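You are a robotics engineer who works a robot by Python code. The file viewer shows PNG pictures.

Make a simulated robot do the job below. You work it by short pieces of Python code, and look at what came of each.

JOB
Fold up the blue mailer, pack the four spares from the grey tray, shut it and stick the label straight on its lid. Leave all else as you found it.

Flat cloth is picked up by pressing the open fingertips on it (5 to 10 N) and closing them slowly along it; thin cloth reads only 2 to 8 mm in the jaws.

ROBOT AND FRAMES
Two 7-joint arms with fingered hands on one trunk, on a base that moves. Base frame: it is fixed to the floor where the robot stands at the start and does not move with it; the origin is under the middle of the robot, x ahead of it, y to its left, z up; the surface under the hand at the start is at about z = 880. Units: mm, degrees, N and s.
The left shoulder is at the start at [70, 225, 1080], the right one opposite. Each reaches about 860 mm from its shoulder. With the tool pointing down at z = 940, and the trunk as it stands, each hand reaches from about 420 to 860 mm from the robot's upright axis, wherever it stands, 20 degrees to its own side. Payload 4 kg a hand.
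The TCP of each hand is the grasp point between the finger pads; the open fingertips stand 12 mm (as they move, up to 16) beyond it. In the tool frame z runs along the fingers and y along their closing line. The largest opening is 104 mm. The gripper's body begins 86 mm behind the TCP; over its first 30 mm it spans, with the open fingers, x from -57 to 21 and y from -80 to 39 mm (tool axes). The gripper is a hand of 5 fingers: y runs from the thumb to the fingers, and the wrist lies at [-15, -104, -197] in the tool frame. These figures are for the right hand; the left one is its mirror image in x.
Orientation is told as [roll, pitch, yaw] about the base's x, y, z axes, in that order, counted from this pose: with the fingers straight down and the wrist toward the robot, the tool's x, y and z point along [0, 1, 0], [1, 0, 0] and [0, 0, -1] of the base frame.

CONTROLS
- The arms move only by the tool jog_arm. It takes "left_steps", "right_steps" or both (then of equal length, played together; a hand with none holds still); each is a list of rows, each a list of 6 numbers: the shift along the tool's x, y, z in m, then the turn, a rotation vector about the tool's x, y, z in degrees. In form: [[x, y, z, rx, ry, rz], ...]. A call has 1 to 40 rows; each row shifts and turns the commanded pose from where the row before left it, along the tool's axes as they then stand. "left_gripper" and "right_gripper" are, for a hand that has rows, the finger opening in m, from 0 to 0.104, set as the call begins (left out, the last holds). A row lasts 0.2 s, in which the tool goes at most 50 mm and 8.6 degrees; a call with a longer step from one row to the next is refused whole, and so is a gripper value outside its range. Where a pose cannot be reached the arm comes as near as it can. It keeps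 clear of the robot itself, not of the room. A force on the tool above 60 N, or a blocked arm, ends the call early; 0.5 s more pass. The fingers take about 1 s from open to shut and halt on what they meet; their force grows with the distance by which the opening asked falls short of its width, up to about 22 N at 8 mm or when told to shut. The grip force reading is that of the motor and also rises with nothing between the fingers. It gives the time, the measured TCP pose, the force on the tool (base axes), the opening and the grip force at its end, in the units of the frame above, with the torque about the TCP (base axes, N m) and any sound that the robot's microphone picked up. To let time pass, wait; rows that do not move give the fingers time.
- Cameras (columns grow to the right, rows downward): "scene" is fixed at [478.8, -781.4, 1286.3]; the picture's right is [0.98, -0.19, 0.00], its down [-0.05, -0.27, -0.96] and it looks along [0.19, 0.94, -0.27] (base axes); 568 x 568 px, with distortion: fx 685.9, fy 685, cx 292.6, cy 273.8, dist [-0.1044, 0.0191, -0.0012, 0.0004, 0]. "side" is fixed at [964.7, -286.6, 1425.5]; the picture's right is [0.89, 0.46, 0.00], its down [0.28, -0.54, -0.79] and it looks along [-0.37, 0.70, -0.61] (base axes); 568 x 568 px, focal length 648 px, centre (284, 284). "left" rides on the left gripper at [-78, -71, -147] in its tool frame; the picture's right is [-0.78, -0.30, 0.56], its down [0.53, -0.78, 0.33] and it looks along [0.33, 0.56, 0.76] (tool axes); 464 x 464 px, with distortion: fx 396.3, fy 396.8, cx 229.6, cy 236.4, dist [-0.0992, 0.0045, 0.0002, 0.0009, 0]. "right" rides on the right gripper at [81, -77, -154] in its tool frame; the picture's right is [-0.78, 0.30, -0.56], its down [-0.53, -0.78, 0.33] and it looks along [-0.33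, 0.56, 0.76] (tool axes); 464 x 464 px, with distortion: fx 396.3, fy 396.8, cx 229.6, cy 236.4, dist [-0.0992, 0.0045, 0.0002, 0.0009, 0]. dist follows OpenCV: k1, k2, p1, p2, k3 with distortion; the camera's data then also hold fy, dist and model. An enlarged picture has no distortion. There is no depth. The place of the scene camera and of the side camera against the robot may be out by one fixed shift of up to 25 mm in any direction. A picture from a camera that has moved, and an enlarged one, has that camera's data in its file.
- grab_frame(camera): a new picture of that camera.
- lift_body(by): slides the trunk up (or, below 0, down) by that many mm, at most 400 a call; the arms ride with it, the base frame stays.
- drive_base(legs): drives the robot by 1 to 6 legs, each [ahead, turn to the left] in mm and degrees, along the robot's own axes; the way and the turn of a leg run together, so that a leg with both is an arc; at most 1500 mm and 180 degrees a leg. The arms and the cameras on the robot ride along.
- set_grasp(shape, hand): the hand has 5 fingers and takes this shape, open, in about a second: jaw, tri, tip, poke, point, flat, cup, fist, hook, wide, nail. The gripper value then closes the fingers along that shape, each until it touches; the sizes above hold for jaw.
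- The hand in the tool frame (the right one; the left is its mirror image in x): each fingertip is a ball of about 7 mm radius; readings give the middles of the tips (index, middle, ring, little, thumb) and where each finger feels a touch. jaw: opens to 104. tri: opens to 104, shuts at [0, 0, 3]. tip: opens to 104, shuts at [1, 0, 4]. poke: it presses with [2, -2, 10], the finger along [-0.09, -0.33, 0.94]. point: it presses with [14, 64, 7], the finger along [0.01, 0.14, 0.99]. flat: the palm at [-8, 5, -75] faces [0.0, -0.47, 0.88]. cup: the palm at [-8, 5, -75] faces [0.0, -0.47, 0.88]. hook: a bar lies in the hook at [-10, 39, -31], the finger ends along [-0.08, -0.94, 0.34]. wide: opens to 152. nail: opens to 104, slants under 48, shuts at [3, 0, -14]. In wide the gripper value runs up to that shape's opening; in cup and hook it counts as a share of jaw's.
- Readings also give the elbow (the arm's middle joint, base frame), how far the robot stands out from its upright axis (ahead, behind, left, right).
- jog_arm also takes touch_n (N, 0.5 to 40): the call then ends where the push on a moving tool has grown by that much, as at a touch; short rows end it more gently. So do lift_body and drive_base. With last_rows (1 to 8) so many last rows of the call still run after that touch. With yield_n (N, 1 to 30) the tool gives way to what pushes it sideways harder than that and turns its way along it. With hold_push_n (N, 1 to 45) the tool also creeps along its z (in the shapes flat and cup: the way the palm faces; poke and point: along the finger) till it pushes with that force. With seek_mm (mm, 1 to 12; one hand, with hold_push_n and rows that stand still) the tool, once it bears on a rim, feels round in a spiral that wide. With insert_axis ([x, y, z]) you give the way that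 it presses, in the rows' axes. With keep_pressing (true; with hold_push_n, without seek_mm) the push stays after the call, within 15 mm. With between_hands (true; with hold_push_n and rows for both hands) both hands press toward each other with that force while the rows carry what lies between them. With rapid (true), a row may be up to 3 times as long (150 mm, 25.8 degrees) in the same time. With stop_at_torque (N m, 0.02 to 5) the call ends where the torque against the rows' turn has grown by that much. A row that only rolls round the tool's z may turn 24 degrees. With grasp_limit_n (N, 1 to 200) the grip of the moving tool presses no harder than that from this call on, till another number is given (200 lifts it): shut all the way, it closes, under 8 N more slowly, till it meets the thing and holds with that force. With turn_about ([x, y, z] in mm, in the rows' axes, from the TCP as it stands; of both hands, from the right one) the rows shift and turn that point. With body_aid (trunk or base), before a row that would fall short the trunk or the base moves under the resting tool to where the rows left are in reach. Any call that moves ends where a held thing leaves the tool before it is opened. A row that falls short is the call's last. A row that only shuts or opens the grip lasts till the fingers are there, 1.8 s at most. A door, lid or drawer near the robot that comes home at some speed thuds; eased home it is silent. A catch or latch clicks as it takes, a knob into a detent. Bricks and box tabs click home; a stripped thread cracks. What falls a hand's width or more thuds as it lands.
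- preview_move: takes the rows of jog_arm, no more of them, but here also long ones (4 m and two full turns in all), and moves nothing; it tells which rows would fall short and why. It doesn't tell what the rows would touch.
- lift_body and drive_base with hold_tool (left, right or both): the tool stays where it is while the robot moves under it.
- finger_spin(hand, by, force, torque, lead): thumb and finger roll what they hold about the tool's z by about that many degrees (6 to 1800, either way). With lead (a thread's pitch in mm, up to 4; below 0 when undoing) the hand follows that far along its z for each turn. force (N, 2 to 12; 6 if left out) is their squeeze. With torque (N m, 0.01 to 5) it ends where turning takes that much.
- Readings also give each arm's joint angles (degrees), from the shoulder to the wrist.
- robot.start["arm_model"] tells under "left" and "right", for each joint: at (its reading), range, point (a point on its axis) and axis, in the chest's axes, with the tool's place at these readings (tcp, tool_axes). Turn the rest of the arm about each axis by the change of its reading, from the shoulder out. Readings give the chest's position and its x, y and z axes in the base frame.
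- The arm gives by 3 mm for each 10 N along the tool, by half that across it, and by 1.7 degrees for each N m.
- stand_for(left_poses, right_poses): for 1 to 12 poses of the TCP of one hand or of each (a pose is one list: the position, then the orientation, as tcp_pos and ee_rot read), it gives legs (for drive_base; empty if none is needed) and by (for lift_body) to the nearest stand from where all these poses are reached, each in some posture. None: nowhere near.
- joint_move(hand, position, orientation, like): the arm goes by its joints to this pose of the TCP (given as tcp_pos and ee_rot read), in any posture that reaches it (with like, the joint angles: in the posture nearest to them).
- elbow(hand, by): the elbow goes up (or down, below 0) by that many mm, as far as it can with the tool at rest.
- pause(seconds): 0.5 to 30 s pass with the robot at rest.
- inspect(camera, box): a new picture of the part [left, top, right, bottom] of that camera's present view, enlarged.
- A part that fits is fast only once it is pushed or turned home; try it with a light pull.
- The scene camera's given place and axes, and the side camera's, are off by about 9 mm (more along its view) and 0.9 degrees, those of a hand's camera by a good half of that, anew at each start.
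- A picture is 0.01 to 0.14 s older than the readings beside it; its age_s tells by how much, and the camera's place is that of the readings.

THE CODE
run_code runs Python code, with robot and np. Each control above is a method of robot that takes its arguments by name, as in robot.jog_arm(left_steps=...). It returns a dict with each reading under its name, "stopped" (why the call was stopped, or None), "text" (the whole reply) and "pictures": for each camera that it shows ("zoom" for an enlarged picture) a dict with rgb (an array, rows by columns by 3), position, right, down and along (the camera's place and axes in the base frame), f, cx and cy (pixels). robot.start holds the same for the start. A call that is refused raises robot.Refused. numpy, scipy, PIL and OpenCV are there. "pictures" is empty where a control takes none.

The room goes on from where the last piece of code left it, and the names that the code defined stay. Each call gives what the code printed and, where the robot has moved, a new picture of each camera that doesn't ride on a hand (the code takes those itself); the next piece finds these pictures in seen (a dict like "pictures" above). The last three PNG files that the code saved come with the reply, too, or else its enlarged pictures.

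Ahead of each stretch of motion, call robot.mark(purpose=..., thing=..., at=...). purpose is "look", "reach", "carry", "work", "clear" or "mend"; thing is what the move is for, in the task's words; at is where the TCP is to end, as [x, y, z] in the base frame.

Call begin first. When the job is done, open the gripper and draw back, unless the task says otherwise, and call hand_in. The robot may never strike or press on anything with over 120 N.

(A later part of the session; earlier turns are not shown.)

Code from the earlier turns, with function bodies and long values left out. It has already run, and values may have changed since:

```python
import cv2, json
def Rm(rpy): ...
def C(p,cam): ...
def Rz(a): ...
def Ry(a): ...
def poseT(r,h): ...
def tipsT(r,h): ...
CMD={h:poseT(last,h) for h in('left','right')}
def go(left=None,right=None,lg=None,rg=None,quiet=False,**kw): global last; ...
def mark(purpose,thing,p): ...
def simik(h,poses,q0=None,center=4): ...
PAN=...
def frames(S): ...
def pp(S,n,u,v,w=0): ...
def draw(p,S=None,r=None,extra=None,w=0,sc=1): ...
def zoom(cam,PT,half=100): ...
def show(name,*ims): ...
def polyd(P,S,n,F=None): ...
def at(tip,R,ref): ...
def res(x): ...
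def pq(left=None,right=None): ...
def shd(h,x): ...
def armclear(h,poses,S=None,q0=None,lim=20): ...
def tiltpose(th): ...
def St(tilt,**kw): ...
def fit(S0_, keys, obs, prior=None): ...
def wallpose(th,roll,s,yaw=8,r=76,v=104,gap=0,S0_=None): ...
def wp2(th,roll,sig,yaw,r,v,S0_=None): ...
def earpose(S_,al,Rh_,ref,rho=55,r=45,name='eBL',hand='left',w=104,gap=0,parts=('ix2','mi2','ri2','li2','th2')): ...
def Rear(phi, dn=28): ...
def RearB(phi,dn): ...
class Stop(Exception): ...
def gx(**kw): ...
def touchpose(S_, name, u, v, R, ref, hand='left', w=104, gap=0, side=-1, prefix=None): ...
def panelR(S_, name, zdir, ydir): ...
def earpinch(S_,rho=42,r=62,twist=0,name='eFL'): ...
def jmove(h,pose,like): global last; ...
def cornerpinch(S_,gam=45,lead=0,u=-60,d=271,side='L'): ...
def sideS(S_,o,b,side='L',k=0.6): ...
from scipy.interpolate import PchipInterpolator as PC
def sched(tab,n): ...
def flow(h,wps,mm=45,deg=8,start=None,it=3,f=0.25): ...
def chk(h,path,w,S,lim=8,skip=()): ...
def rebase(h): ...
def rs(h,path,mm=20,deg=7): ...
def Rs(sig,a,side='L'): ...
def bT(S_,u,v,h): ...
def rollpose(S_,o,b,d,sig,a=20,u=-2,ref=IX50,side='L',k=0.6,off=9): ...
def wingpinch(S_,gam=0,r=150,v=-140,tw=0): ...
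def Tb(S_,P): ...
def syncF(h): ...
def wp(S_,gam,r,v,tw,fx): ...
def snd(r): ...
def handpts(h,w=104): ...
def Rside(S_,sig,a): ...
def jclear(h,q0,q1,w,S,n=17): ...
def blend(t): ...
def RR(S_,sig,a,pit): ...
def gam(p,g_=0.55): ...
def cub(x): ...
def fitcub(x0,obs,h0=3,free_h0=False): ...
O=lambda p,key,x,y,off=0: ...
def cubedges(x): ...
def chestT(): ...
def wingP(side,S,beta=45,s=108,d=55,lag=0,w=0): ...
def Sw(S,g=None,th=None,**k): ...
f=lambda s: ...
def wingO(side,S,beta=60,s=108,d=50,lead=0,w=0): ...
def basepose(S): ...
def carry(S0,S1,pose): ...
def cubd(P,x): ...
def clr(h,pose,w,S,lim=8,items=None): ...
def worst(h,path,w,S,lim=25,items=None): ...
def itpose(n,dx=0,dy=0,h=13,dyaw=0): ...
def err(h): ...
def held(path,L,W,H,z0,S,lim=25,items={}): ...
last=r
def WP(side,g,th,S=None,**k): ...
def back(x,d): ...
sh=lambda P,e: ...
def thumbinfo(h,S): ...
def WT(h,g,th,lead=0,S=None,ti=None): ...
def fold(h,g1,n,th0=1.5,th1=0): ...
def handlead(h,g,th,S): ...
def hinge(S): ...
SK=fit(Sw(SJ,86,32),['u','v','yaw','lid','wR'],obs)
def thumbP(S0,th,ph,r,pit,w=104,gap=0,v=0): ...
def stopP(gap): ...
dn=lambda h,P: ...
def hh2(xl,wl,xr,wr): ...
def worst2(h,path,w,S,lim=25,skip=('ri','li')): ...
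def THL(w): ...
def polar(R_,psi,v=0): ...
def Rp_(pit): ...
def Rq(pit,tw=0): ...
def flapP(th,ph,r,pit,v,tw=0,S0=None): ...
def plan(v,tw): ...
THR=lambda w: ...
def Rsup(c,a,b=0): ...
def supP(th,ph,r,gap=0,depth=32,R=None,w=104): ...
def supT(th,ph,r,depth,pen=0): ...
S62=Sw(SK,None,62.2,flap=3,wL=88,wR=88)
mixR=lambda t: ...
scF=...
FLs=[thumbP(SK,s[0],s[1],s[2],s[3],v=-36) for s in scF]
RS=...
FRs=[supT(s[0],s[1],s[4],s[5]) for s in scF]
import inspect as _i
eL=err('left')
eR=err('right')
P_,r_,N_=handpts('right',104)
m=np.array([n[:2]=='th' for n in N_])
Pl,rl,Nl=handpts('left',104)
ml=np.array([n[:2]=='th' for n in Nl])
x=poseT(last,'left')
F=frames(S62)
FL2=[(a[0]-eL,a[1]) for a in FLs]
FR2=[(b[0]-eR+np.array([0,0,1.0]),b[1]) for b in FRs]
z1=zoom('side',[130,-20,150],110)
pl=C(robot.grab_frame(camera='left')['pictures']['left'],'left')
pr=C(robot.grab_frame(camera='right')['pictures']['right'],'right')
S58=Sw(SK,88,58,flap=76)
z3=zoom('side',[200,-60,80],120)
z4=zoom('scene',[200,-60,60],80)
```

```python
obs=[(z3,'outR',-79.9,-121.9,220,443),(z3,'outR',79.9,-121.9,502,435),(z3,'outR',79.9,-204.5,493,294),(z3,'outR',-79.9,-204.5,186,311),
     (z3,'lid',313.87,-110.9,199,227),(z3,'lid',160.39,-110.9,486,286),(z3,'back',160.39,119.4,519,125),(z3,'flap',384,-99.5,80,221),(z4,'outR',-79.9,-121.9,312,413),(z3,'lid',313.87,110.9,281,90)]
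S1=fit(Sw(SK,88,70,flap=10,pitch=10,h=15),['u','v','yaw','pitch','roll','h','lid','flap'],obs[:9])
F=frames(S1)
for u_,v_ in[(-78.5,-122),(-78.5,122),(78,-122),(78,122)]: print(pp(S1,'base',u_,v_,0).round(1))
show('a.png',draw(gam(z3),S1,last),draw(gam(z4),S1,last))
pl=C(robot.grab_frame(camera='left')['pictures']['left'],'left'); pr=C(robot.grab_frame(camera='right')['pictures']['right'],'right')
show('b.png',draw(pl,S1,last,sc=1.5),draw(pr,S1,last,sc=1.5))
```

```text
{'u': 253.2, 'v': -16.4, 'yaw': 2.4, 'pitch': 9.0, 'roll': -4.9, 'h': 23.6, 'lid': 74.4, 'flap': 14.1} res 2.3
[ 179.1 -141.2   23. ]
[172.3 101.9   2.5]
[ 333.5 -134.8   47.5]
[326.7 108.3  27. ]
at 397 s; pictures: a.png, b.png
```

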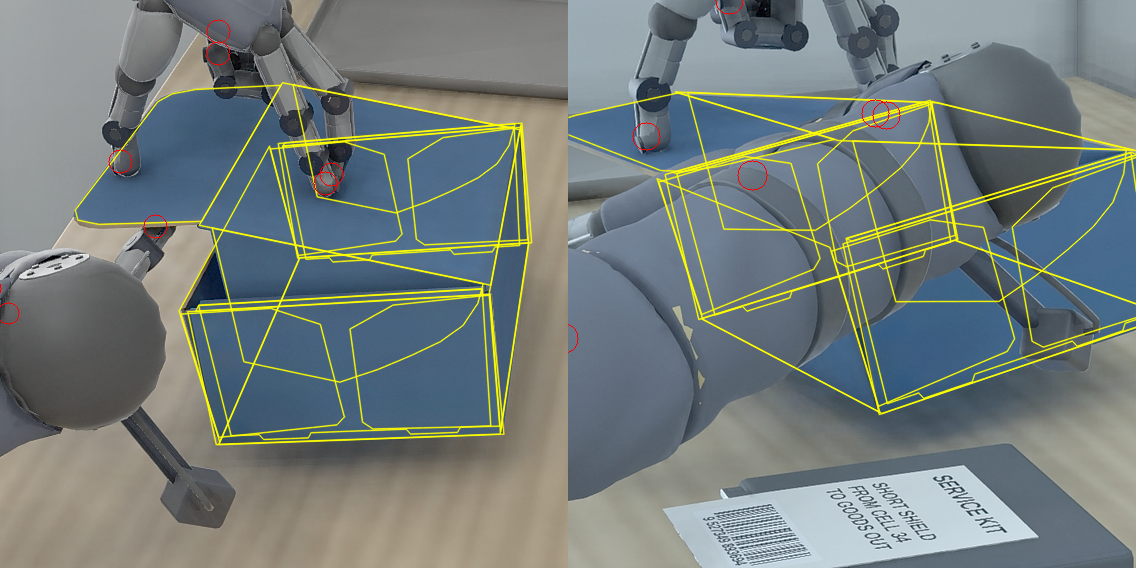

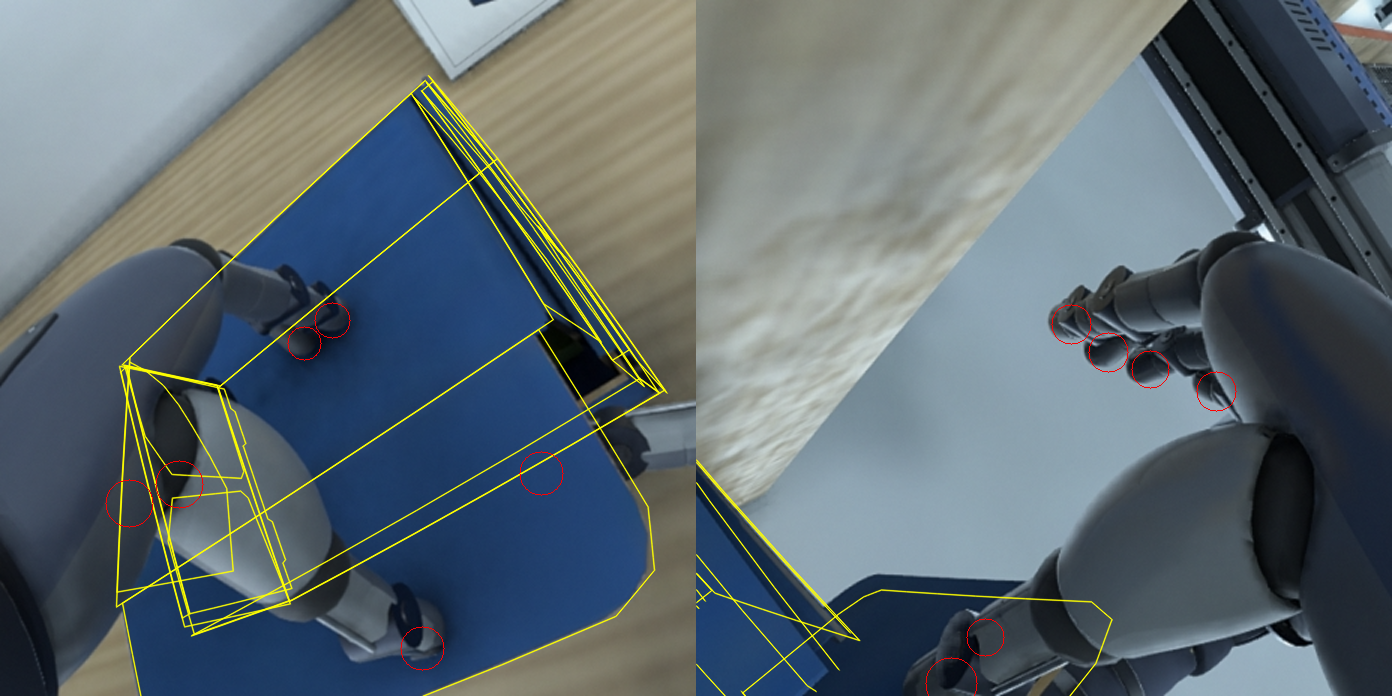

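```python
print(last['text'])
def inP(S,n,P):
    R,t=frames(S)[n]; return (np.asarray(P)-t)@R
for h in('left','right'):
    T_=tipsT(last,h); print(h,[inP(S1,'flap',p).round(1)-[313.87,0,0] for p in T_[[4]]],[inP(S1,'lid',p).round(1)-[313.87,0,0] for p in T_[:2]])
P_,r_,N_=handpts('right',104)
for p,r,n in zip(P_,r_,N_):
    if n[:2]=='th': print(n,p.round(1),r)
```

```text
clock: 391.4
left_tcp_pos: [554.8, 379.5, 1023.1]
left_ee_rot: [-0.2, -0.9, 18.0]
left_contact_force: [-2.7, -1.7, 8.6]
left_torque: [-0.2, 0.43, 0.0]
left_gripper_width: 94.8
left_grip_force: 0.0
left_shape: tri
left_fingertips: [[-8.8, 58.1, 2.6], [7.1, 59.1, 4.8], [25.4, -6.2, -54.9], [36.9, -8.0, -63.1], [-0.9, -60.4, 0.5]]
left_touch: [-, [4.2, 62.3, 12.1], -, -, [-3.1, -64.0, 6.7]]
left_joint angles: [84.7, 13.6, -87.8, 106.6, 47.3, -94.7, 92.5]
left_elbow: [356.5, 657.8, 1207.9]
right_tcp_pos: [499.1, 305.9, 984.2]
right_ee_rot: [-86.3, 34.3, -161.8]
right_contact_force: [1.8, 1.3, -8.0]
right_torque: [-0.23, 0.46, 0.03]
right_gripper_width: 104.0
right_grip_force: 0.0
right_shape: wide
right_fingertips: [[6.5, 58.2, 2.9], [-11.2, 59.1, 4.3], [-27.1, 60.2, -0.2], [-42.8, 54.5, -17.3], [5.0, -54.3, 2.0]]
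right_touch: [-, -, -, -, [-1.1, -61.6, 7.3]]
right_joint angles: [34.2, 38.6, -35.8, 91.1, -62.3, 97.5, -19.5]
right_elbow: [395.3, -62.5, 1026.2]
left joints allow a turn about the tool's z of: [230.0, -100.0]
right joints allow a turn about the tool's z of: [260.0, -130.0]
trunk travel left (down, up): [-728.0, 212.0]
robot x, y, heading: [56.9, 281.3, 15.9]
stands out: [582.0, 270.0, 336.0, 502.0]
chest position: [56.2, 278.0, 1236.0]
chest axes: [[0.9613, 0.2755, -0.0001], [-0.2755, 0.9613, 0.0001], [0.0002, -0.0001, 1.0]]
left [array([ 64. , -34.3,  -6.7])] [array([-53.9, -41.6,  -5.7]), array([-55. , -25.6,  -4.9])]
right [array([ 33.4, -83.1,  12.2])] [array([112.2, -77.5,  96. ]), array([124.6, -76.3,  83.3])]
th0 [  3. -39. -93.] 17.0
th0 [  2.5 -40.4 -85. ] 16.333333333333336
th0 [  2.  -41.9 -77. ] 15.666666666666668
th0 [  1.5 -43.3 -69. ] 15.0
th0 [  1.  -44.7 -61. ] 14.333333333333332
th0 [  0.5 -46.2 -53. ] 13.666666666666668
th0 [  0.  -47.6 -45. ] 13.0
th1 [  0.  -50.  -37.2] 12.0
th1 [  0.  -52.3 -29.5] 11.0
th1 [  0.  -54.6 -21.8] 10.0
th1 [  0. -57. -14.] 9.0
th2 [  0.  -58.2  -6. ] 8.25
th2 [  0.  -59.5   2. ] 7.5
at 397 s; pictures: none, as the robot has not moved
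```

```python
S1=Sw(S1,h=S1['h']-2.5)
c0=pp(S1,'base',-78.5,122,0)
def tiltS(S,pit,rol,th,ph):
    S=Sw(S,None,th,flap=ph,pitch=pit,roll=rol); d=c0-pp(S,'base',-78.5,122,0); S['u']+=d[0]; S['v']+=d[1]; S['h']+=d[2]-(c0[2]-1.4); return S
Sb=tiltS(S1,0,0,70,2); print({k:round(Sb[k],1) for k in('u','v','yaw','h')})
from scipy.optimize import brentq
TH0=np.array([0.3,-59.5,2.8]); MI0=np.array([7.5,59.1,4.5]); 
eL0=np.array([-0.3,0.3,0.8]); eR0=np.array([0.7,0.5,-3.6])
def bendL(S,r,v,Ft,fgap=0,pitmax=None,gap=0):
    Rf,_=frames(S)['flap']; n=-Rf[:,2]; Rl,tl=frames(S)['lid']
    def pose(pit):
        R=Rz(S['yaw'])@Ry(-pit)@Rm([0,0,0]); f=R.T@n*Ft; th=TH0+np.array([0.3*f[0],0.9*f[1],0])
        return (pp(S,'flap',313.87+r,v,-(8.9+gap))-R@th,R)
    def g(pit):
        x=pose(pit); return -((x[0]+x[1]@MI0-tl)@Rl[:,2])-9.3-fgap
    pit=brentq(g,-45,45) if pitmax is None else pitmax
    x=pose(pit); f=x[1].T@n*Ft
    return (x[0]-x[1]@(f*[0.15,0.15,0.3])-eL0,x[1]),pit,g(pit),inP(S,'lid',x[0]+x[1]@MI0)[0]-313.87
def bendR(S,r,depth,FR,gap=0):
    F=frames(S); n=-F['flap'][0][:,2]; P_,r_,N_=handpts('right',104); m=np.array([k[:2]=='th' for k in N_]); g=0
    R=Rz(S['yaw']-SK['yaw'])@RS
    for _ in range(4):
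        x=at(pp(S,'flap',313.87+r,-106+depth,8.4+g),R,THR(104)); d=(polyd(P_[m]@R.T+x[0],S,'flap',F)-r_[m]).min(); g+=-d+gap
    x=at(pp(S,'flap',313.87+r,-106+depth,8.4+g),R,THR(104))
    return (x[0]+n*FR*1.0-eR0,R),x
# consistency check against the present state
print(bendL(S1,64,-34.3,7.8),CMD['left'][0]); print(bendR(S1,33.4,23,8.3)[0][0],CMD['right'][0])
```

```text
{'u': np.float64(255.8), 'v': np.float64(-16.8), 'yaw': 2.4, 'h': np.float64(0.0)}
((array([163.2, -43.5, 141.1]), array([[-0.,  1.,  0.],
       [ 1.,  0.,  0.],
       [ 0.,  0., -1.]])), 0.7557326222793932, np.float64(7.105427357601002e-15), np.float64(-53.85707489110035)) [164.1 -41.7 139.2]
[ 86.2 -98.6 108.5] [ 87.4 -98.3 106.6]
at 397 s; pictures: none, as the robot has not moved
```

```python
# phase 1: set down, unload, line up
P1=[(6,-3.2,74,13.5,64,-34,7.5,33,23,8,0,None),(3,-1.5,73.7,13,64,-34,7.2,33,23,7.5,0,None),(0.3,-0.1,73.3,12,64,-34,7,33,23,7,0,None),
    (0,0,72,7,64,-35,3.5,32,24,3,0,None),(0,0,70.5,2,64,-40,0.7,29,27,0,2,None),(0,0,70,2,64,-55,0.7,24,30,0,4,None),(0,0,70,2,64,-71,0.7,19,32,0,4,None),(0,0,70,2,64,-83,0.7,17,33,0,3,None)]
L1=[];R1=[]
for i,(pit,rol,th,ph,r,v,Ft,rR,dep,FR,gR,_) in enumerate(P1):
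    S=tiltS(S1,pit,rol,th,ph); fg=[0,0,0,4,10,9,8,7][i]
    a=bendL(S,r,v,Ft,fg); b,bx=bendR(S,rR,dep,FR,gR); L1.append(a[0]); R1.append(b)
    print(i,a[0][0].round(1),np.round(a[1:],1),b[0].round(1),hh2(a[0],104,b,104))
tab=[(70,2,64,17,0.7,7),(70,10,63.5,17,4,2),(69.5,20,63,17,7.2,0),(67,36,61,18,7.8,0),(63,56,58.5,20,8.6,0),(59,76,56,23,9.8,0)]
sc2=PC([0,1,2,3.6,5.6,7.6],np.array(tab))(np.array([1,2,3,4,5,6,6.8,7.6]))
def ph2(Sb,sc2):
    L2=[];R2=[]
    for th,ph,r,rR,Ft,fg in sc2:
        S=Sw(Sb,88,th,flap=ph); a=bendL(S,r,-83,Ft,fg); b,bx=bendR(S,rR,33,Ft+0.5); L2.append(a[0]); R2.append(b)
        print(round(th),round(ph),a[0][0].round(1),np.round(a[1:],1),b[0].round(1),hh2(a[0],104,b,104),{k:v[:2] for k,v in clr('right',bx,104,S,12).items()},{k:v[:2] for k,v in worst2('left',[a[0]],104,S,12,skip=('ix','mi','th','ri','li')).items()})
    return L2,R2
L2,R2=ph2(Sb,sc2)
simik('left',L1+L2); simik('right',R1+R2); print(armclear('right',R1+R2,None,lim=40)); print(pq(L1+L2,R1+R2))
print([round(shd('right',x)) for x in (R1+R2)[::3]],[round(shd('left',x)) for x in (L1+L2)[::3]])
```

```text
0 [171.5 -47.  140.4] [ -2.9   0.  -53.8] [  94.9 -102.4  107.5] (42, 'th2', 'th2')
1 [179.4 -50.9 137.5] [ -6.3   0.  -53.8] [ 102.8 -106.1  103.7] (42, 'th2', 'th2')
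2 [186.5 -54.  135.3] [ -9.9   0.  -53.8] [ 109.5 -109.   101.1] (43, 'th2', 'th2')
3 [189.7 -55.1 144.1] [-12.2  -0.  -53.4] [ 111.7 -108.2  103.9] (43, 'th2', 'th2')
4 [194.  -60.  154.1] [-13.6   0.  -53.6] [ 114.6 -105.   105.9] (39, 'th2', 'th2')
5 [195.1 -74.9 154.8] [-14.5   0.  -53.7] [ 119.  -101.9  103.9] (32, 'th2', 'th2')
6 [195.7 -90.9 154.3] [-15.   -0.  -53.8] [123.7 -99.7 102.3] (32, 'th2', 'th2')
7 [ 196.1 -102.9  153.8] [-15.5  -0.  -53.9] [125.8 -98.6 102.6] (30, 'th2', 'th1')
70 10 [ 193.5 -103.   146.4] [-13.6   0.  -53.9] [128.2 -98.5 106.9] (27, 'th2', 'th1') {'lid': (10, 'th2'), 'flap': (0, 'th1')} {}
70 20 [ 193.3 -103.   140.1] [ -9.8  -0.  -55.2] [129.2 -98.4 108.1] (24, 'th2', 'th1') {'lid': (11, 'th2'), 'flap': (0, 'th1')} {}
68 30 [ 196.2 -102.9  137.7] [ -6.4   0.  -57.7] [130.6 -98.4 108.3] (22, 'th1', 'th1') {'lid': (12, 'th2'), 'flap': (0, 'th1')} {}
66 40 [ 201.  -102.7  136.2] [ -3.9   0.  -61.6] [132.8 -98.3 109.6] (18, 'th1', 'th1') {'flap': (0, 'th1')} {}
64 50 [ 207.2 -102.5  135. ] [ -2.3  -0.  -66.7] [135.8 -98.2 111.2] (14, 'th1', 'th1') {'flap': (0, 'th1'), 'wR': (12, 'th1')} {}
62 60 [ 214.7 -102.1  133.5] [ -1.4  -0.  -73.1] [139.3 -98.  112.8] (9, 'th1', 'th1') {'flap': (0, 'th1'), 'wR': (8, 'th1')} {}
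61 68 [ 221.6 -101.9  132.1] [ -1.3  -0.  -79.4] [142.3 -97.9 113.9] (5, 'th1', 'th1') {'flap': (0, 'th1'), 'wR': (5, 'th1')} {}
59 76 [ 229.2 -101.5  130.6] [ -1.7   0.  -86.6] [145.8 -97.7 115. ] (0, 'th1', 'th1') {'flap': (0, 'th1'), 'wR': (1, 'th1')} {'flap': (12, np.str_('th0'))}
left ik maxerr 0.0 min margin 23 end q [ 93.   1. -98.  81.  59. -79.  88.] min elbow h 339
right ik maxerr 0.0 min margin 19 end q [ 64.  43. -76.  77. -40.  87. -35.] min elbow h 162
{}
every row is in reach
[482, 500, 510, 513, 518, 527] [436, 483, 517, 507, 497, 512]
at 399 s; pictures: scene, side
```

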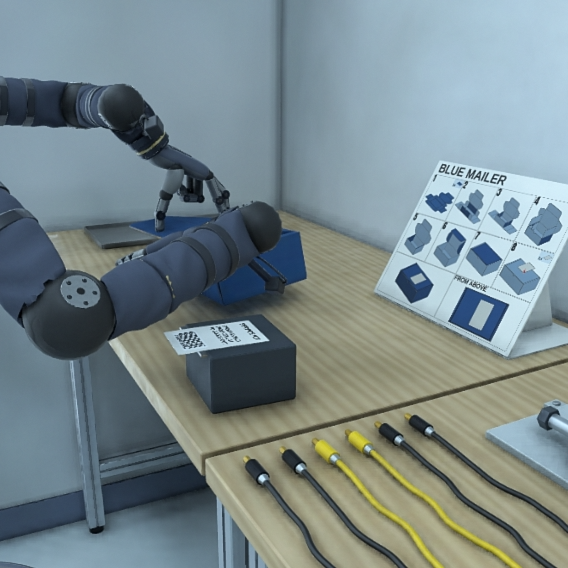

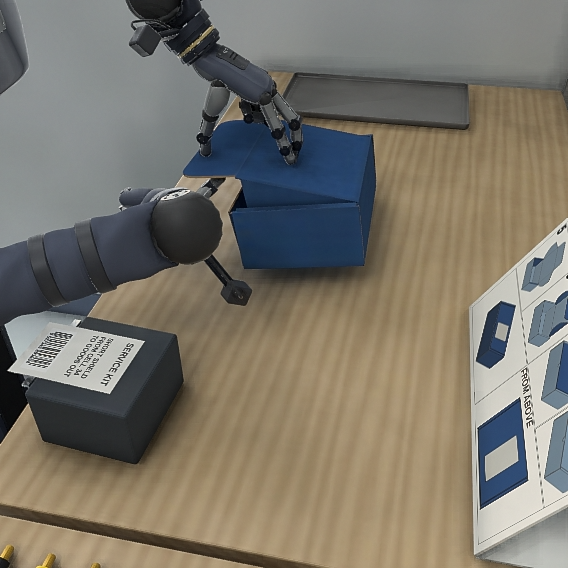

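```python
La=L1[:5]; Ra=R1[:5]
La[3]=(La[3][0]+[2,0,0],La[3][1]); La[4]=(La[4][0]+[5,0,-1],La[4][1]); Ra[3]=(Ra[3][0]+[2,0,0],Ra[3][1]); Ra[4]=(Ra[4][0]+[5,0,-1],Ra[4][1])
mark('mend','mailer',La[-1][0])
r=go(left=La,right=Ra)
z3=zoom('side',[200,-60,80],120); z4=zoom('scene',[200,-60,60],80)
pl=C(robot.grab_frame(camera='left')['pictures']['left'],'left'); pr=C(robot.grab_frame(camera='right')['pictures']['right'],'right')
S=Sw(Sb,u=Sb['u']+4)
show('a.png',draw(gam(z3),S,last),gam(z3)['rgb'])
show('b.png',draw(pl,S,last,sc=1.5),draw(pr,S,last,sc=1.5))
```

```text
left p [198.7 -59.1 153.2] rpy [ 0.  14.1  2.4] cmd-err [-0.3  0.8  0.1] 0.5 F [ 0.1 -0.3  2.4] w 94.3 g 0.0 q [ 85.   8. -81.  86.  62. -93.  77.]
right p [ 119.7 -105.2  101.9] rpy [ -86.6   34.7 -177.7] cmd-err [ 0.1 -0.1 -3. ] 0.3 F [ 0.1 -1.2 -3.4] w 99.5 g 0.0 q [ 39.  36. -37.  83. -63. 101. -23.]
  | left_touch: [-, -, -, -, [-1.8, -63.2, 7.6]]
  | right_touch: [-, -, -, -, [-8.2, -67.4, 2.0]]
  | left joints allow a turn about the tool's z of: [130.0, -70.0]
  | right joints allow a turn about the tool's z of: [270.0, -150.0]
at 401 s; pictures: scene, side, a.png, b.png
```

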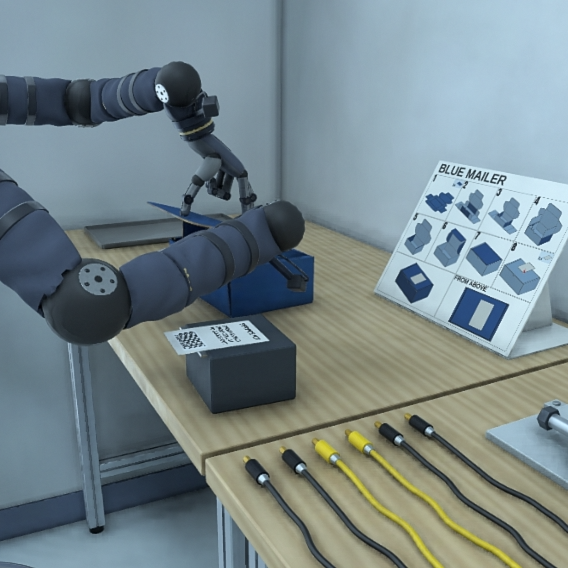

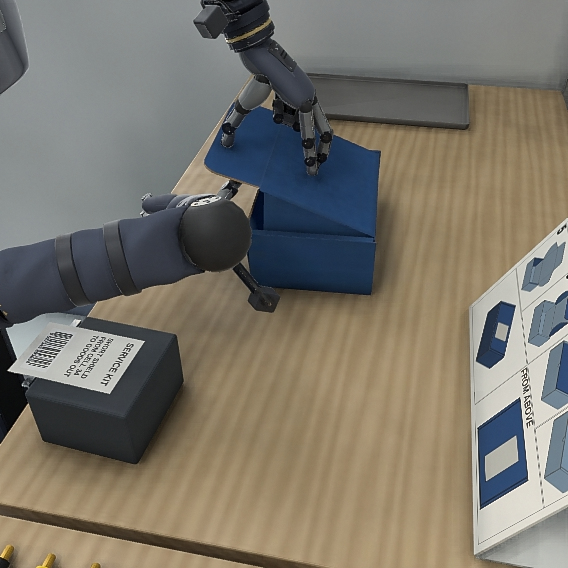

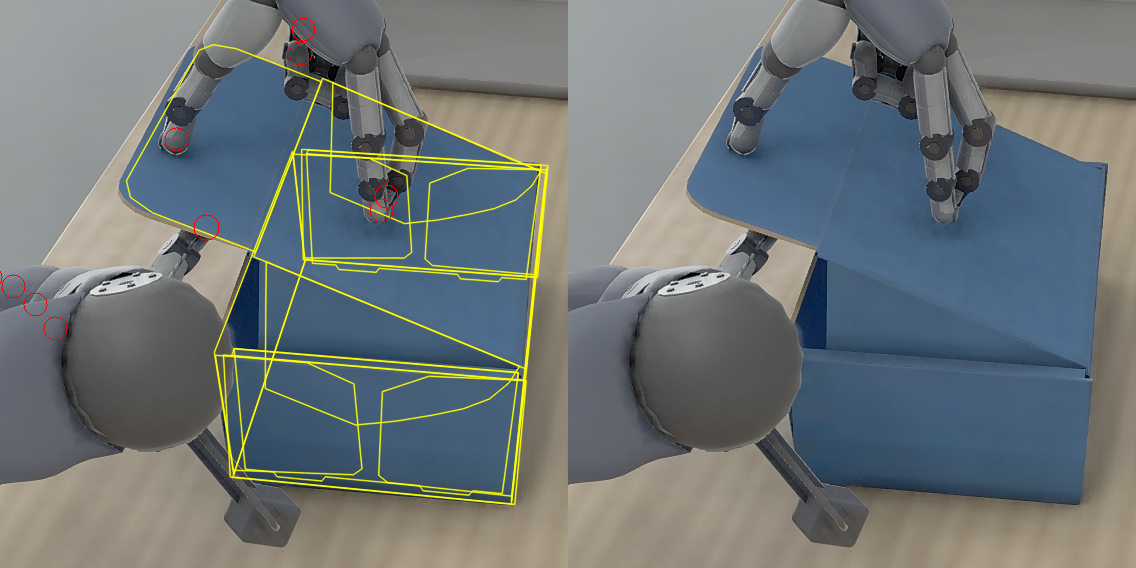

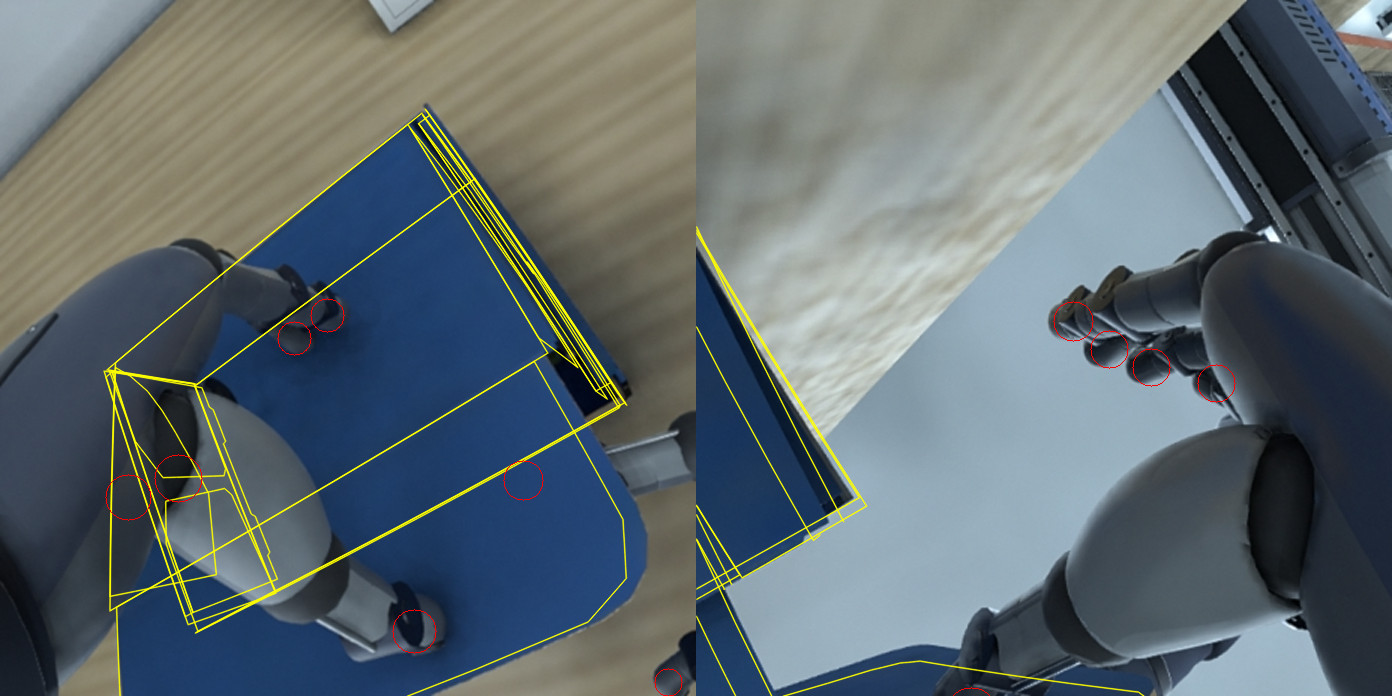

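```python
g3=gam(z3)
show('a.png',cv2.resize(g3['rgb'],None,fx=2,fy=2,interpolation=cv2.INTER_CUBIC))
show('b.png',cv2.resize(gam(z4)['rgb'],None,fx=2,fy=2,interpolation=cv2.INTER_CUBIC))
```

```text
at 401 s; pictures: a.png, b.png
```

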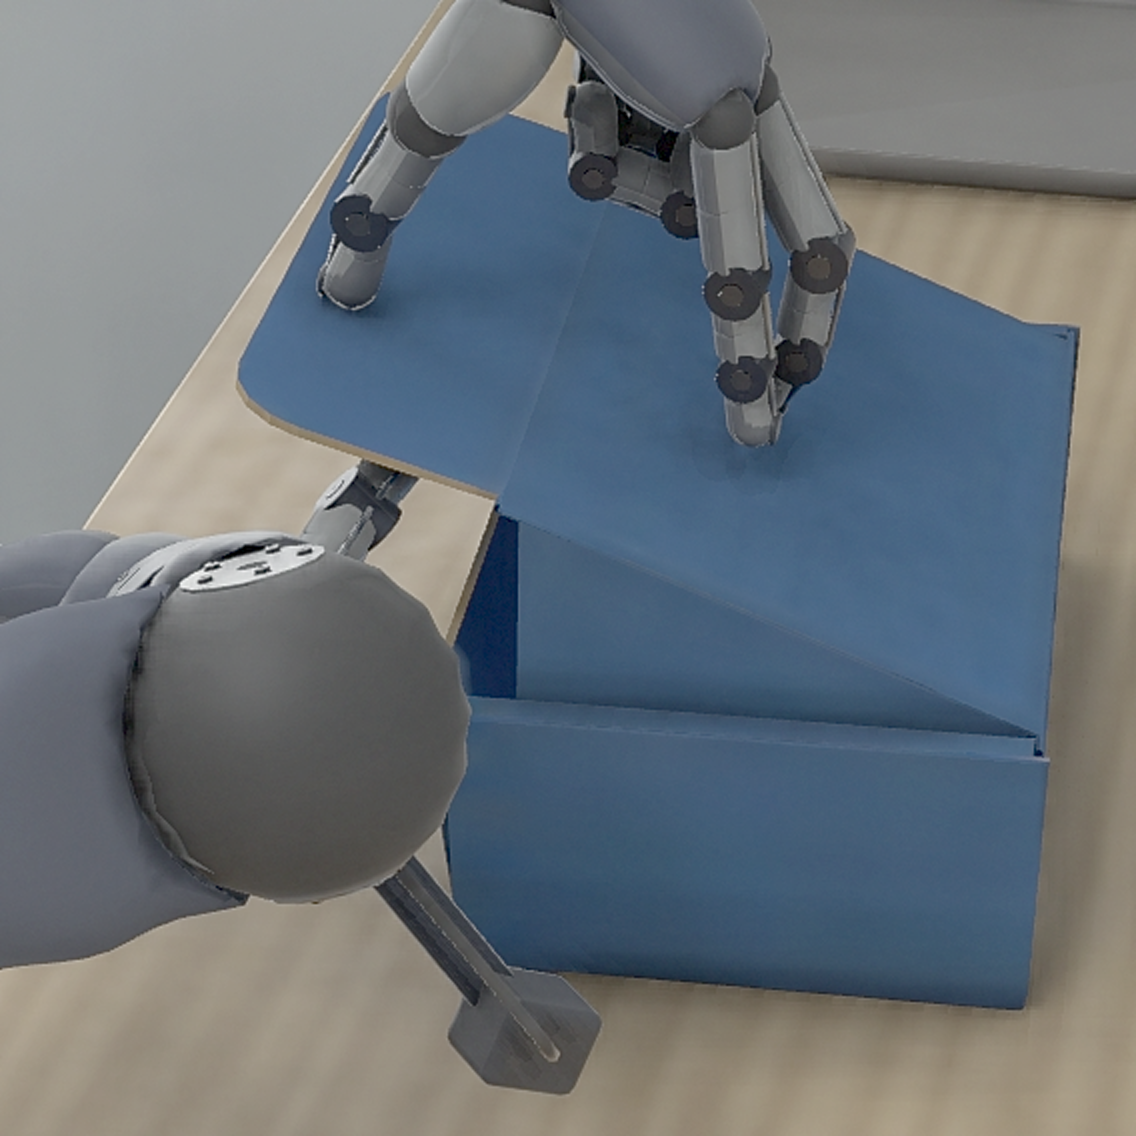

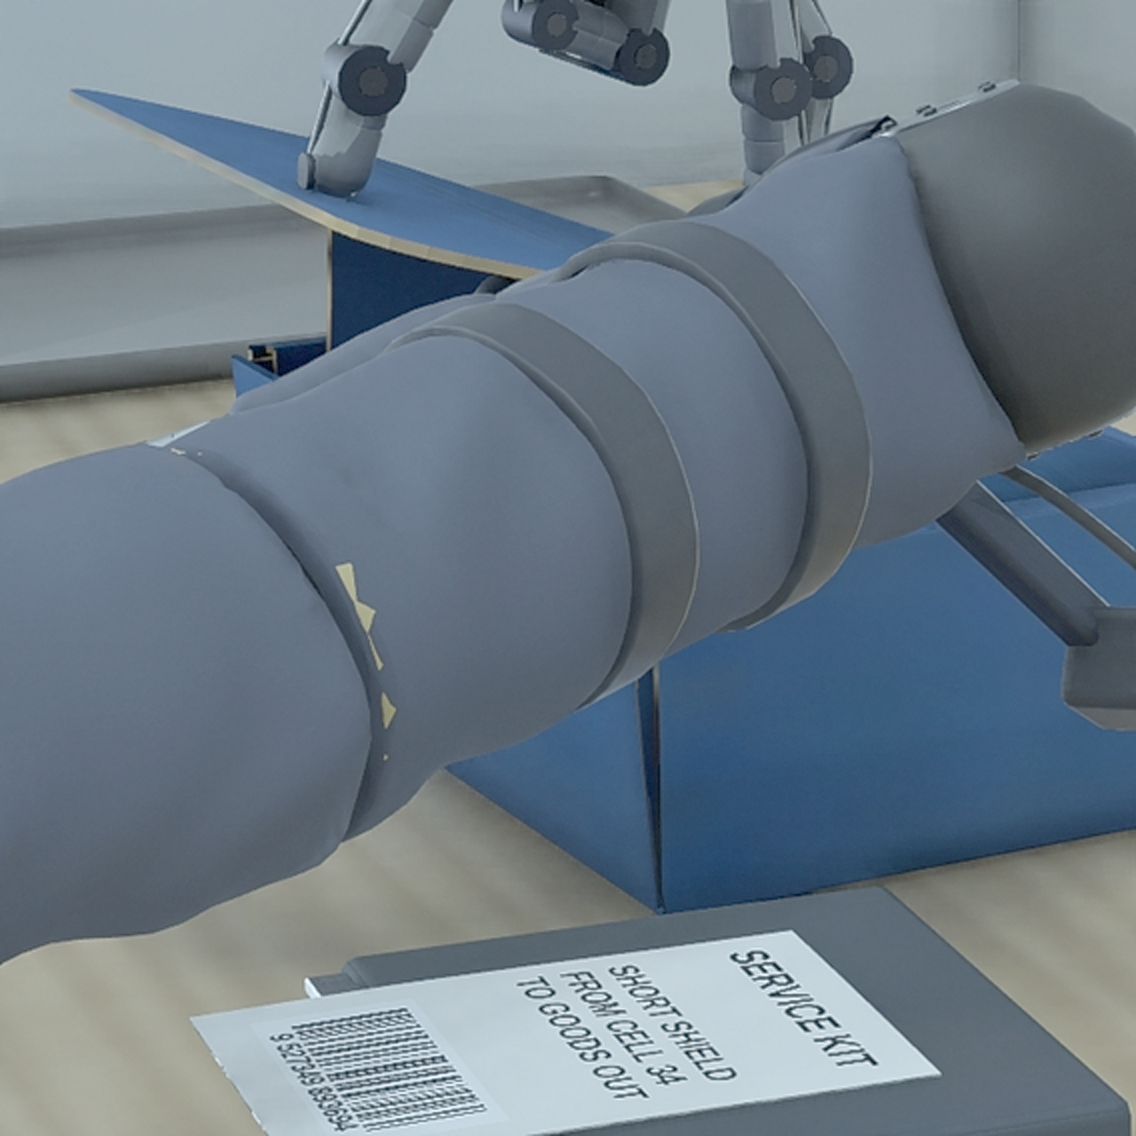

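```python
obs=[(z3,'outR',79.9,-121.9,1027/2,1007/2),(z3,'outR',79.9,-204.5,1046/2,760/2),(z3,'lid',313.87,-110.9,498/2,510/2),(z3,'lid',160.39,-110.9,1037/2,738/2),(z3,'back',160.39,119.4,1076/2,329/2),
     (z3,'flap',384,-99.5,247/2,400/2),(z3,'flap',389.9,-85.6,239/2,376/2),(z4,'outR',-79.9,-121.9,661/2,911/2),(z4,'flap',389.9,85.6,72/2,94/2),(z4,'outL',-79.9,204.5,233/2,357/2)]
S2=fit(Sw(Sb,88,70,flap=6),['u','v','yaw','lid','flap'],obs)
S2h=fit(Sw(Sb,88,70,flap=6),['u','v','yaw','lid','flap','h'],obs)
for S in(S2,S2h):
  for h in('left','right'):
    T_=tipsT(last,h); print(h,[inP(S,'flap',p).round(1)-[313.87,0,0] for p in T_[[4]]],[inP(S,'lid',p).round(1)-[313.87,0,0] for p in T_[:2]] if h=='left' else '')
print(last['right_fingertips'],last['left_fingertips'])
show('a.png',draw(gam(z3),S2,last),draw(gam(z4),S2,last))
show('b.png',draw(pl,S2,last,sc=1.5),draw(pr,S2,last,sc=1.5))
```

```text
{'u': 255.1, 'v': -18.4, 'yaw': 3.8, 'lid': 68.8, 'flap': 4.9} res 2.8
{'u': 255.2, 'v': -19.2, 'yaw': 3.8, 'lid': 68.9, 'flap': 5.1, 'h': 0.6} res 2.9
left [array([ 57.9, -35.8,  -7.7])] [array([-58. , -46.9, -17.6]), array([-59. , -29.5, -17.6])]
right [array([ 26.8, -79.7,  12.4])] 
left [array([ 57.7, -35. ,  -7.4])] [array([-58.2, -46.2, -17.1]), array([-59.3, -28.8, -17. ])]
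right [array([ 26.6, -78.9,  12.8])] 
[[6.5, 58.2, 2.9], [-11.2, 59.1, 4.3], [-27.1, 60.2, -0.2], [-42.4, 56.4, -17.6], [-1.6, -60.7, -0.9]] [[-8.6, 59.3, 2.7], [8.8, 59.9, 3.0], [25.4, -6.2, -54.9], [36.9, -8.0, -63.1], [-0.3, -58.2, 1.2]]
at 401 s; pictures: a.png, b.png
```

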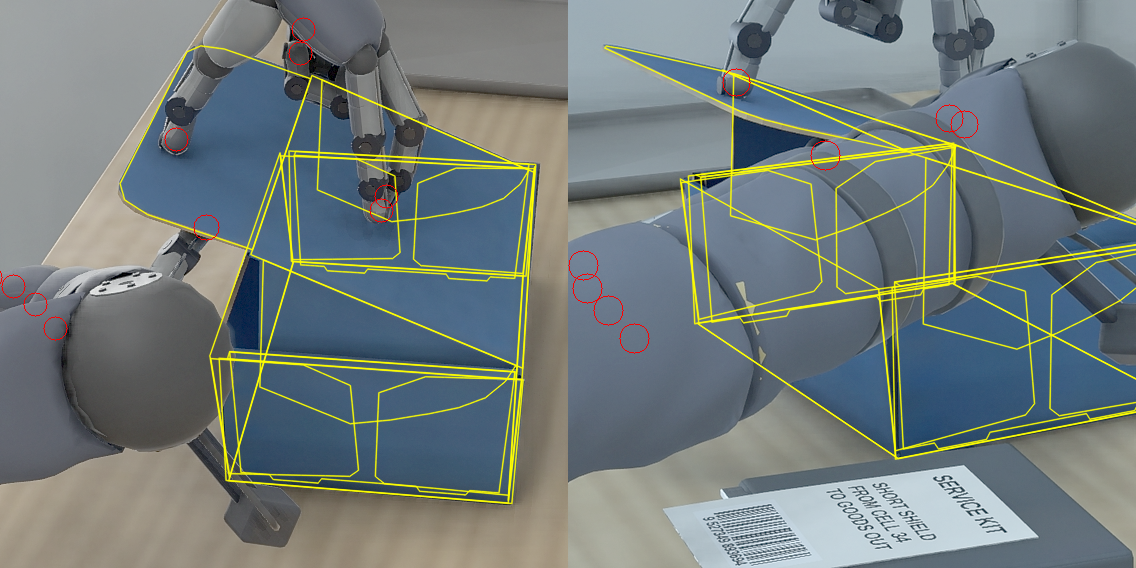

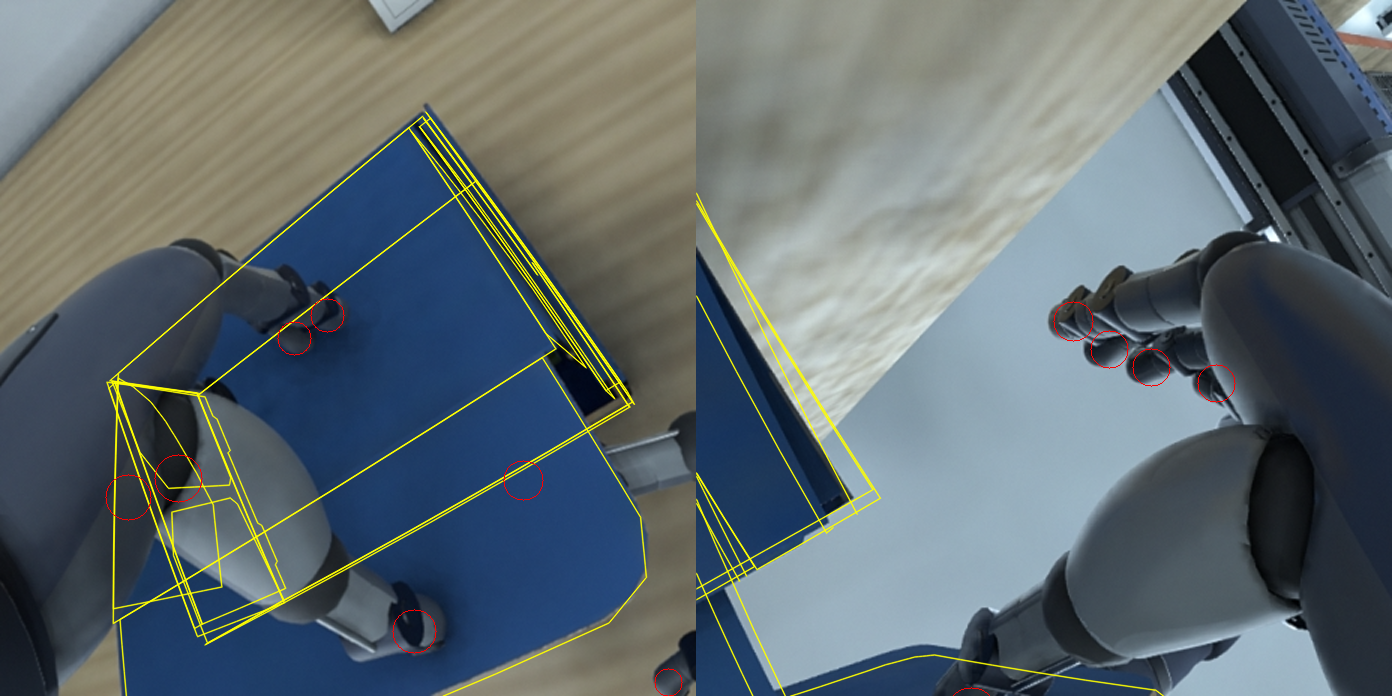

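```python
Sb=Sw(S2,88,70,flap=2,yaw=3.5,h=-1.0)
L1=[];R1=[]
for v,r,rR,dep,gR,fg in[(-42,60,25,27,6,8),(-60,62,20,30,7,8),(-78,64,17,33,5,7)]:
    a=bendL(Sb,r,v,0.5,fg); b,bx=bendR(Sb,rR,dep,0,gR); L1.append(a[0]); R1.append(b)
def ph2(Sb,sc2,v=-83,quiet=False):
    L2=[];R2=[]
    for th,ph,r,rR,Ft,fg in sc2:
        S=Sw(Sb,88,th,flap=ph); a=bendL(S,r,v,Ft,fg); b,bx=bendR(S,rR,33,Ft+0.5,gap=max(0,2.3*(1-ph/45))); L2.append(a[0]); R2.append(b)
        if not quiet: print(round(th),round(ph),a[0][0].round(1),np.round(a[1:],1),b[0].round(1),hh2(a[0],104,bx,104))
    return L2,R2
L2,R2=ph2(Sb,sc2)
print(CMD['left'][0],CMD['right'][0]); print([x[0].round(1) for x in L1],[x[0].round(1) for x in R1])
mark('work','front flap of the mailer',L2[3][0])
r=go(left=L1+L2[:4],right=R1+R2[:4])
z3=zoom('side',[200,-60,80],120)
S=Sw(Sb,88,66,flap=40)
show('a.png',draw(gam(z3),S,last),gam(z3)['rgb'])
print(last['left_torque'],last['left_fingertips'],last['right_fingertips'])
```

```text
70 10 [ 194.5 -105.9  145.4] [-13.6  -0.  -53.9] [ 128.8 -102.6  104.2] (31, 'th2', 'th1')
70 20 [ 194.3 -105.9  139.1] [ -9.8  -0.  -55.2] [ 130.2 -102.6  105.8] (29, 'th2', 'th1')
68 30 [ 197.3 -105.7  136.7] [ -6.4   0.  -57.7] [ 131.7 -102.5  106.6] (27, 'th2', 'th1')
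66 40 [ 202.1 -105.4  135.2] [ -3.9   0.  -61.6] [ 133.8 -102.3  108.3] (24, 'th2', 'th1')
64 50 [ 208.3 -105.1  134. ] [ -2.3   0.  -66.7] [ 136.7 -102.2  110.2] (21, 'th2', 'th1')
62 60 [ 215.8 -104.6  132.5] [ -1.4   0.  -73.1] [ 140.2 -101.9  111.8] (18, 'th2', 'th1')
61 68 [ 222.6 -104.2  131.1] [ -1.3   0.  -79.4] [ 143.3 -101.8  112.9] (15, 'th1', 'th1')
59 76 [ 230.2 -103.7  129.6] [ -1.7   0.  -86.6] [ 146.7 -101.5  114. ] (11, 'th1', 'th1')
[199.  -60.  153.1] [ 119.6 -105.   104.9]
[array([198.5, -64.6, 152. ]), array([197.7, -82.7, 152.7]), array([ 196.9, -100.8,  152.9])] [array([ 118.7, -109.3,  101.3]), array([ 122.9, -106. ,   98.8]), array([ 126.2, -102.8,   99.7])]
left p [ 201.9 -106.1  139.6] rpy [-0.1  4.5  3.2] cmd-err [-0.2 -0.6  4.4] 0.7 F [1.  0.7 9.9] w 94.2 g 0.1 q [ 86.   1. -87.  85.  54. -90.  86.]
right p [ 135.7 -103.2  103.5] rpy [ -86.4   34.1 -176.7] cmd-err [ 1.8 -0.8 -4.8] 0.9 F [ -1.5  -0.6 -11.1] w 99.5 g 0.0 q [ 42.  34. -38.  78. -63. 103. -24.]
  | left_touch: [-, [4.7, 63.0, 11.7], -, -, [-1.4, -61.1, 8.3]]
  | right_touch: [-, -, -, -, [2.3, -59.3, 0.5]]
  | left joints allow a turn about the tool's z of: [140.0, -60.0]
  | right joints allow a turn about the tool's z of: [270.0, -150.0]
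[-0.12, 0.35, 0.05] [[-8.6, 59.3, 2.7], [10.0, 59.8, 4.0], [25.4, -6.2, -54.9], [36.9, -8.0, -63.1], [-0.9, -58.0, 1.6]] [[6.5, 58.2, 2.9], [-11.2, 59.1, 4.3], [-27.1, 60.2, -0.2], [-42.4, 56.4, -17.6], [7.6, -53.8, 3.9]]
at 404 s; pictures: scene, side, a.png
```

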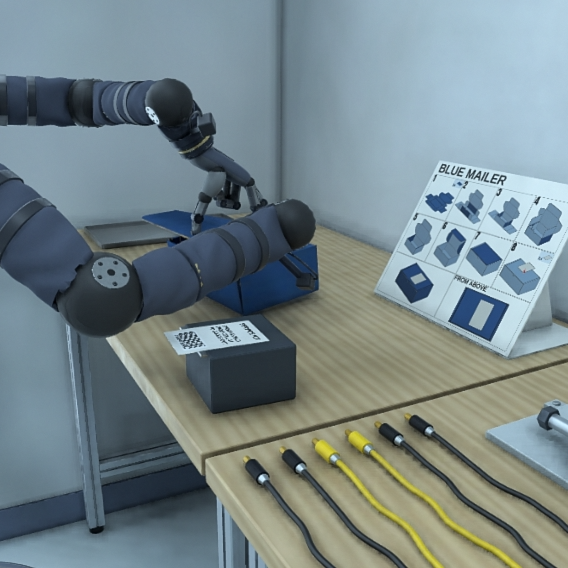

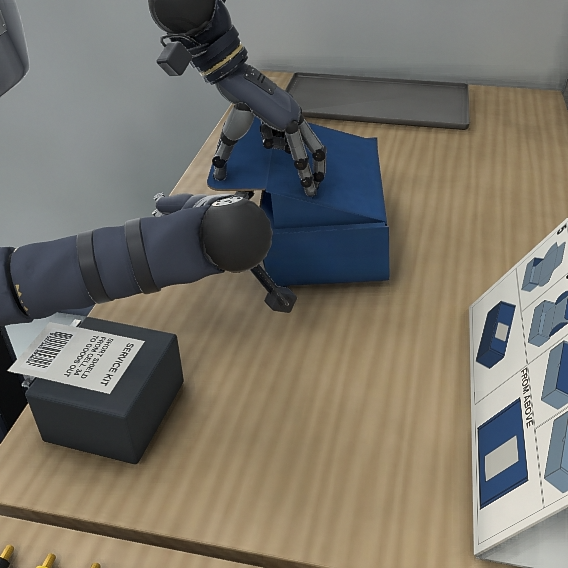

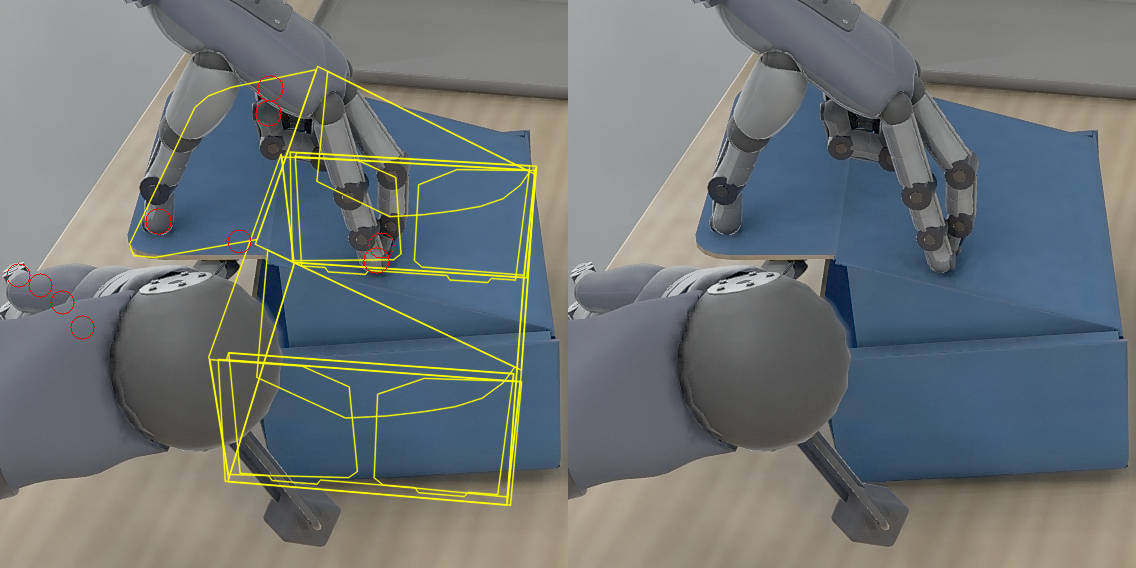

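```python
z3=zoom('side',[230,-60,80],120); z4=zoom('scene',[220,-60,60],95)
pl=C(robot.grab_frame(camera='left')['pictures']['left'],'left')
show('a.png',cv2.resize(gam(z3)['rgb'],None,fx=2,fy=2,interpolation=cv2.INTER_CUBIC))
show('b.png',cv2.resize(gam(z4)['rgb'],None,fx=2,fy=2,interpolation=cv2.INTER_CUBIC))
show('c.png',cv2.resize(gam(pl)['rgb'],None,fx=2,fy=2,interpolation=cv2.INTER_CUBIC))
```

```text
at 406 s; pictures: a.png, b.png, c.png
```

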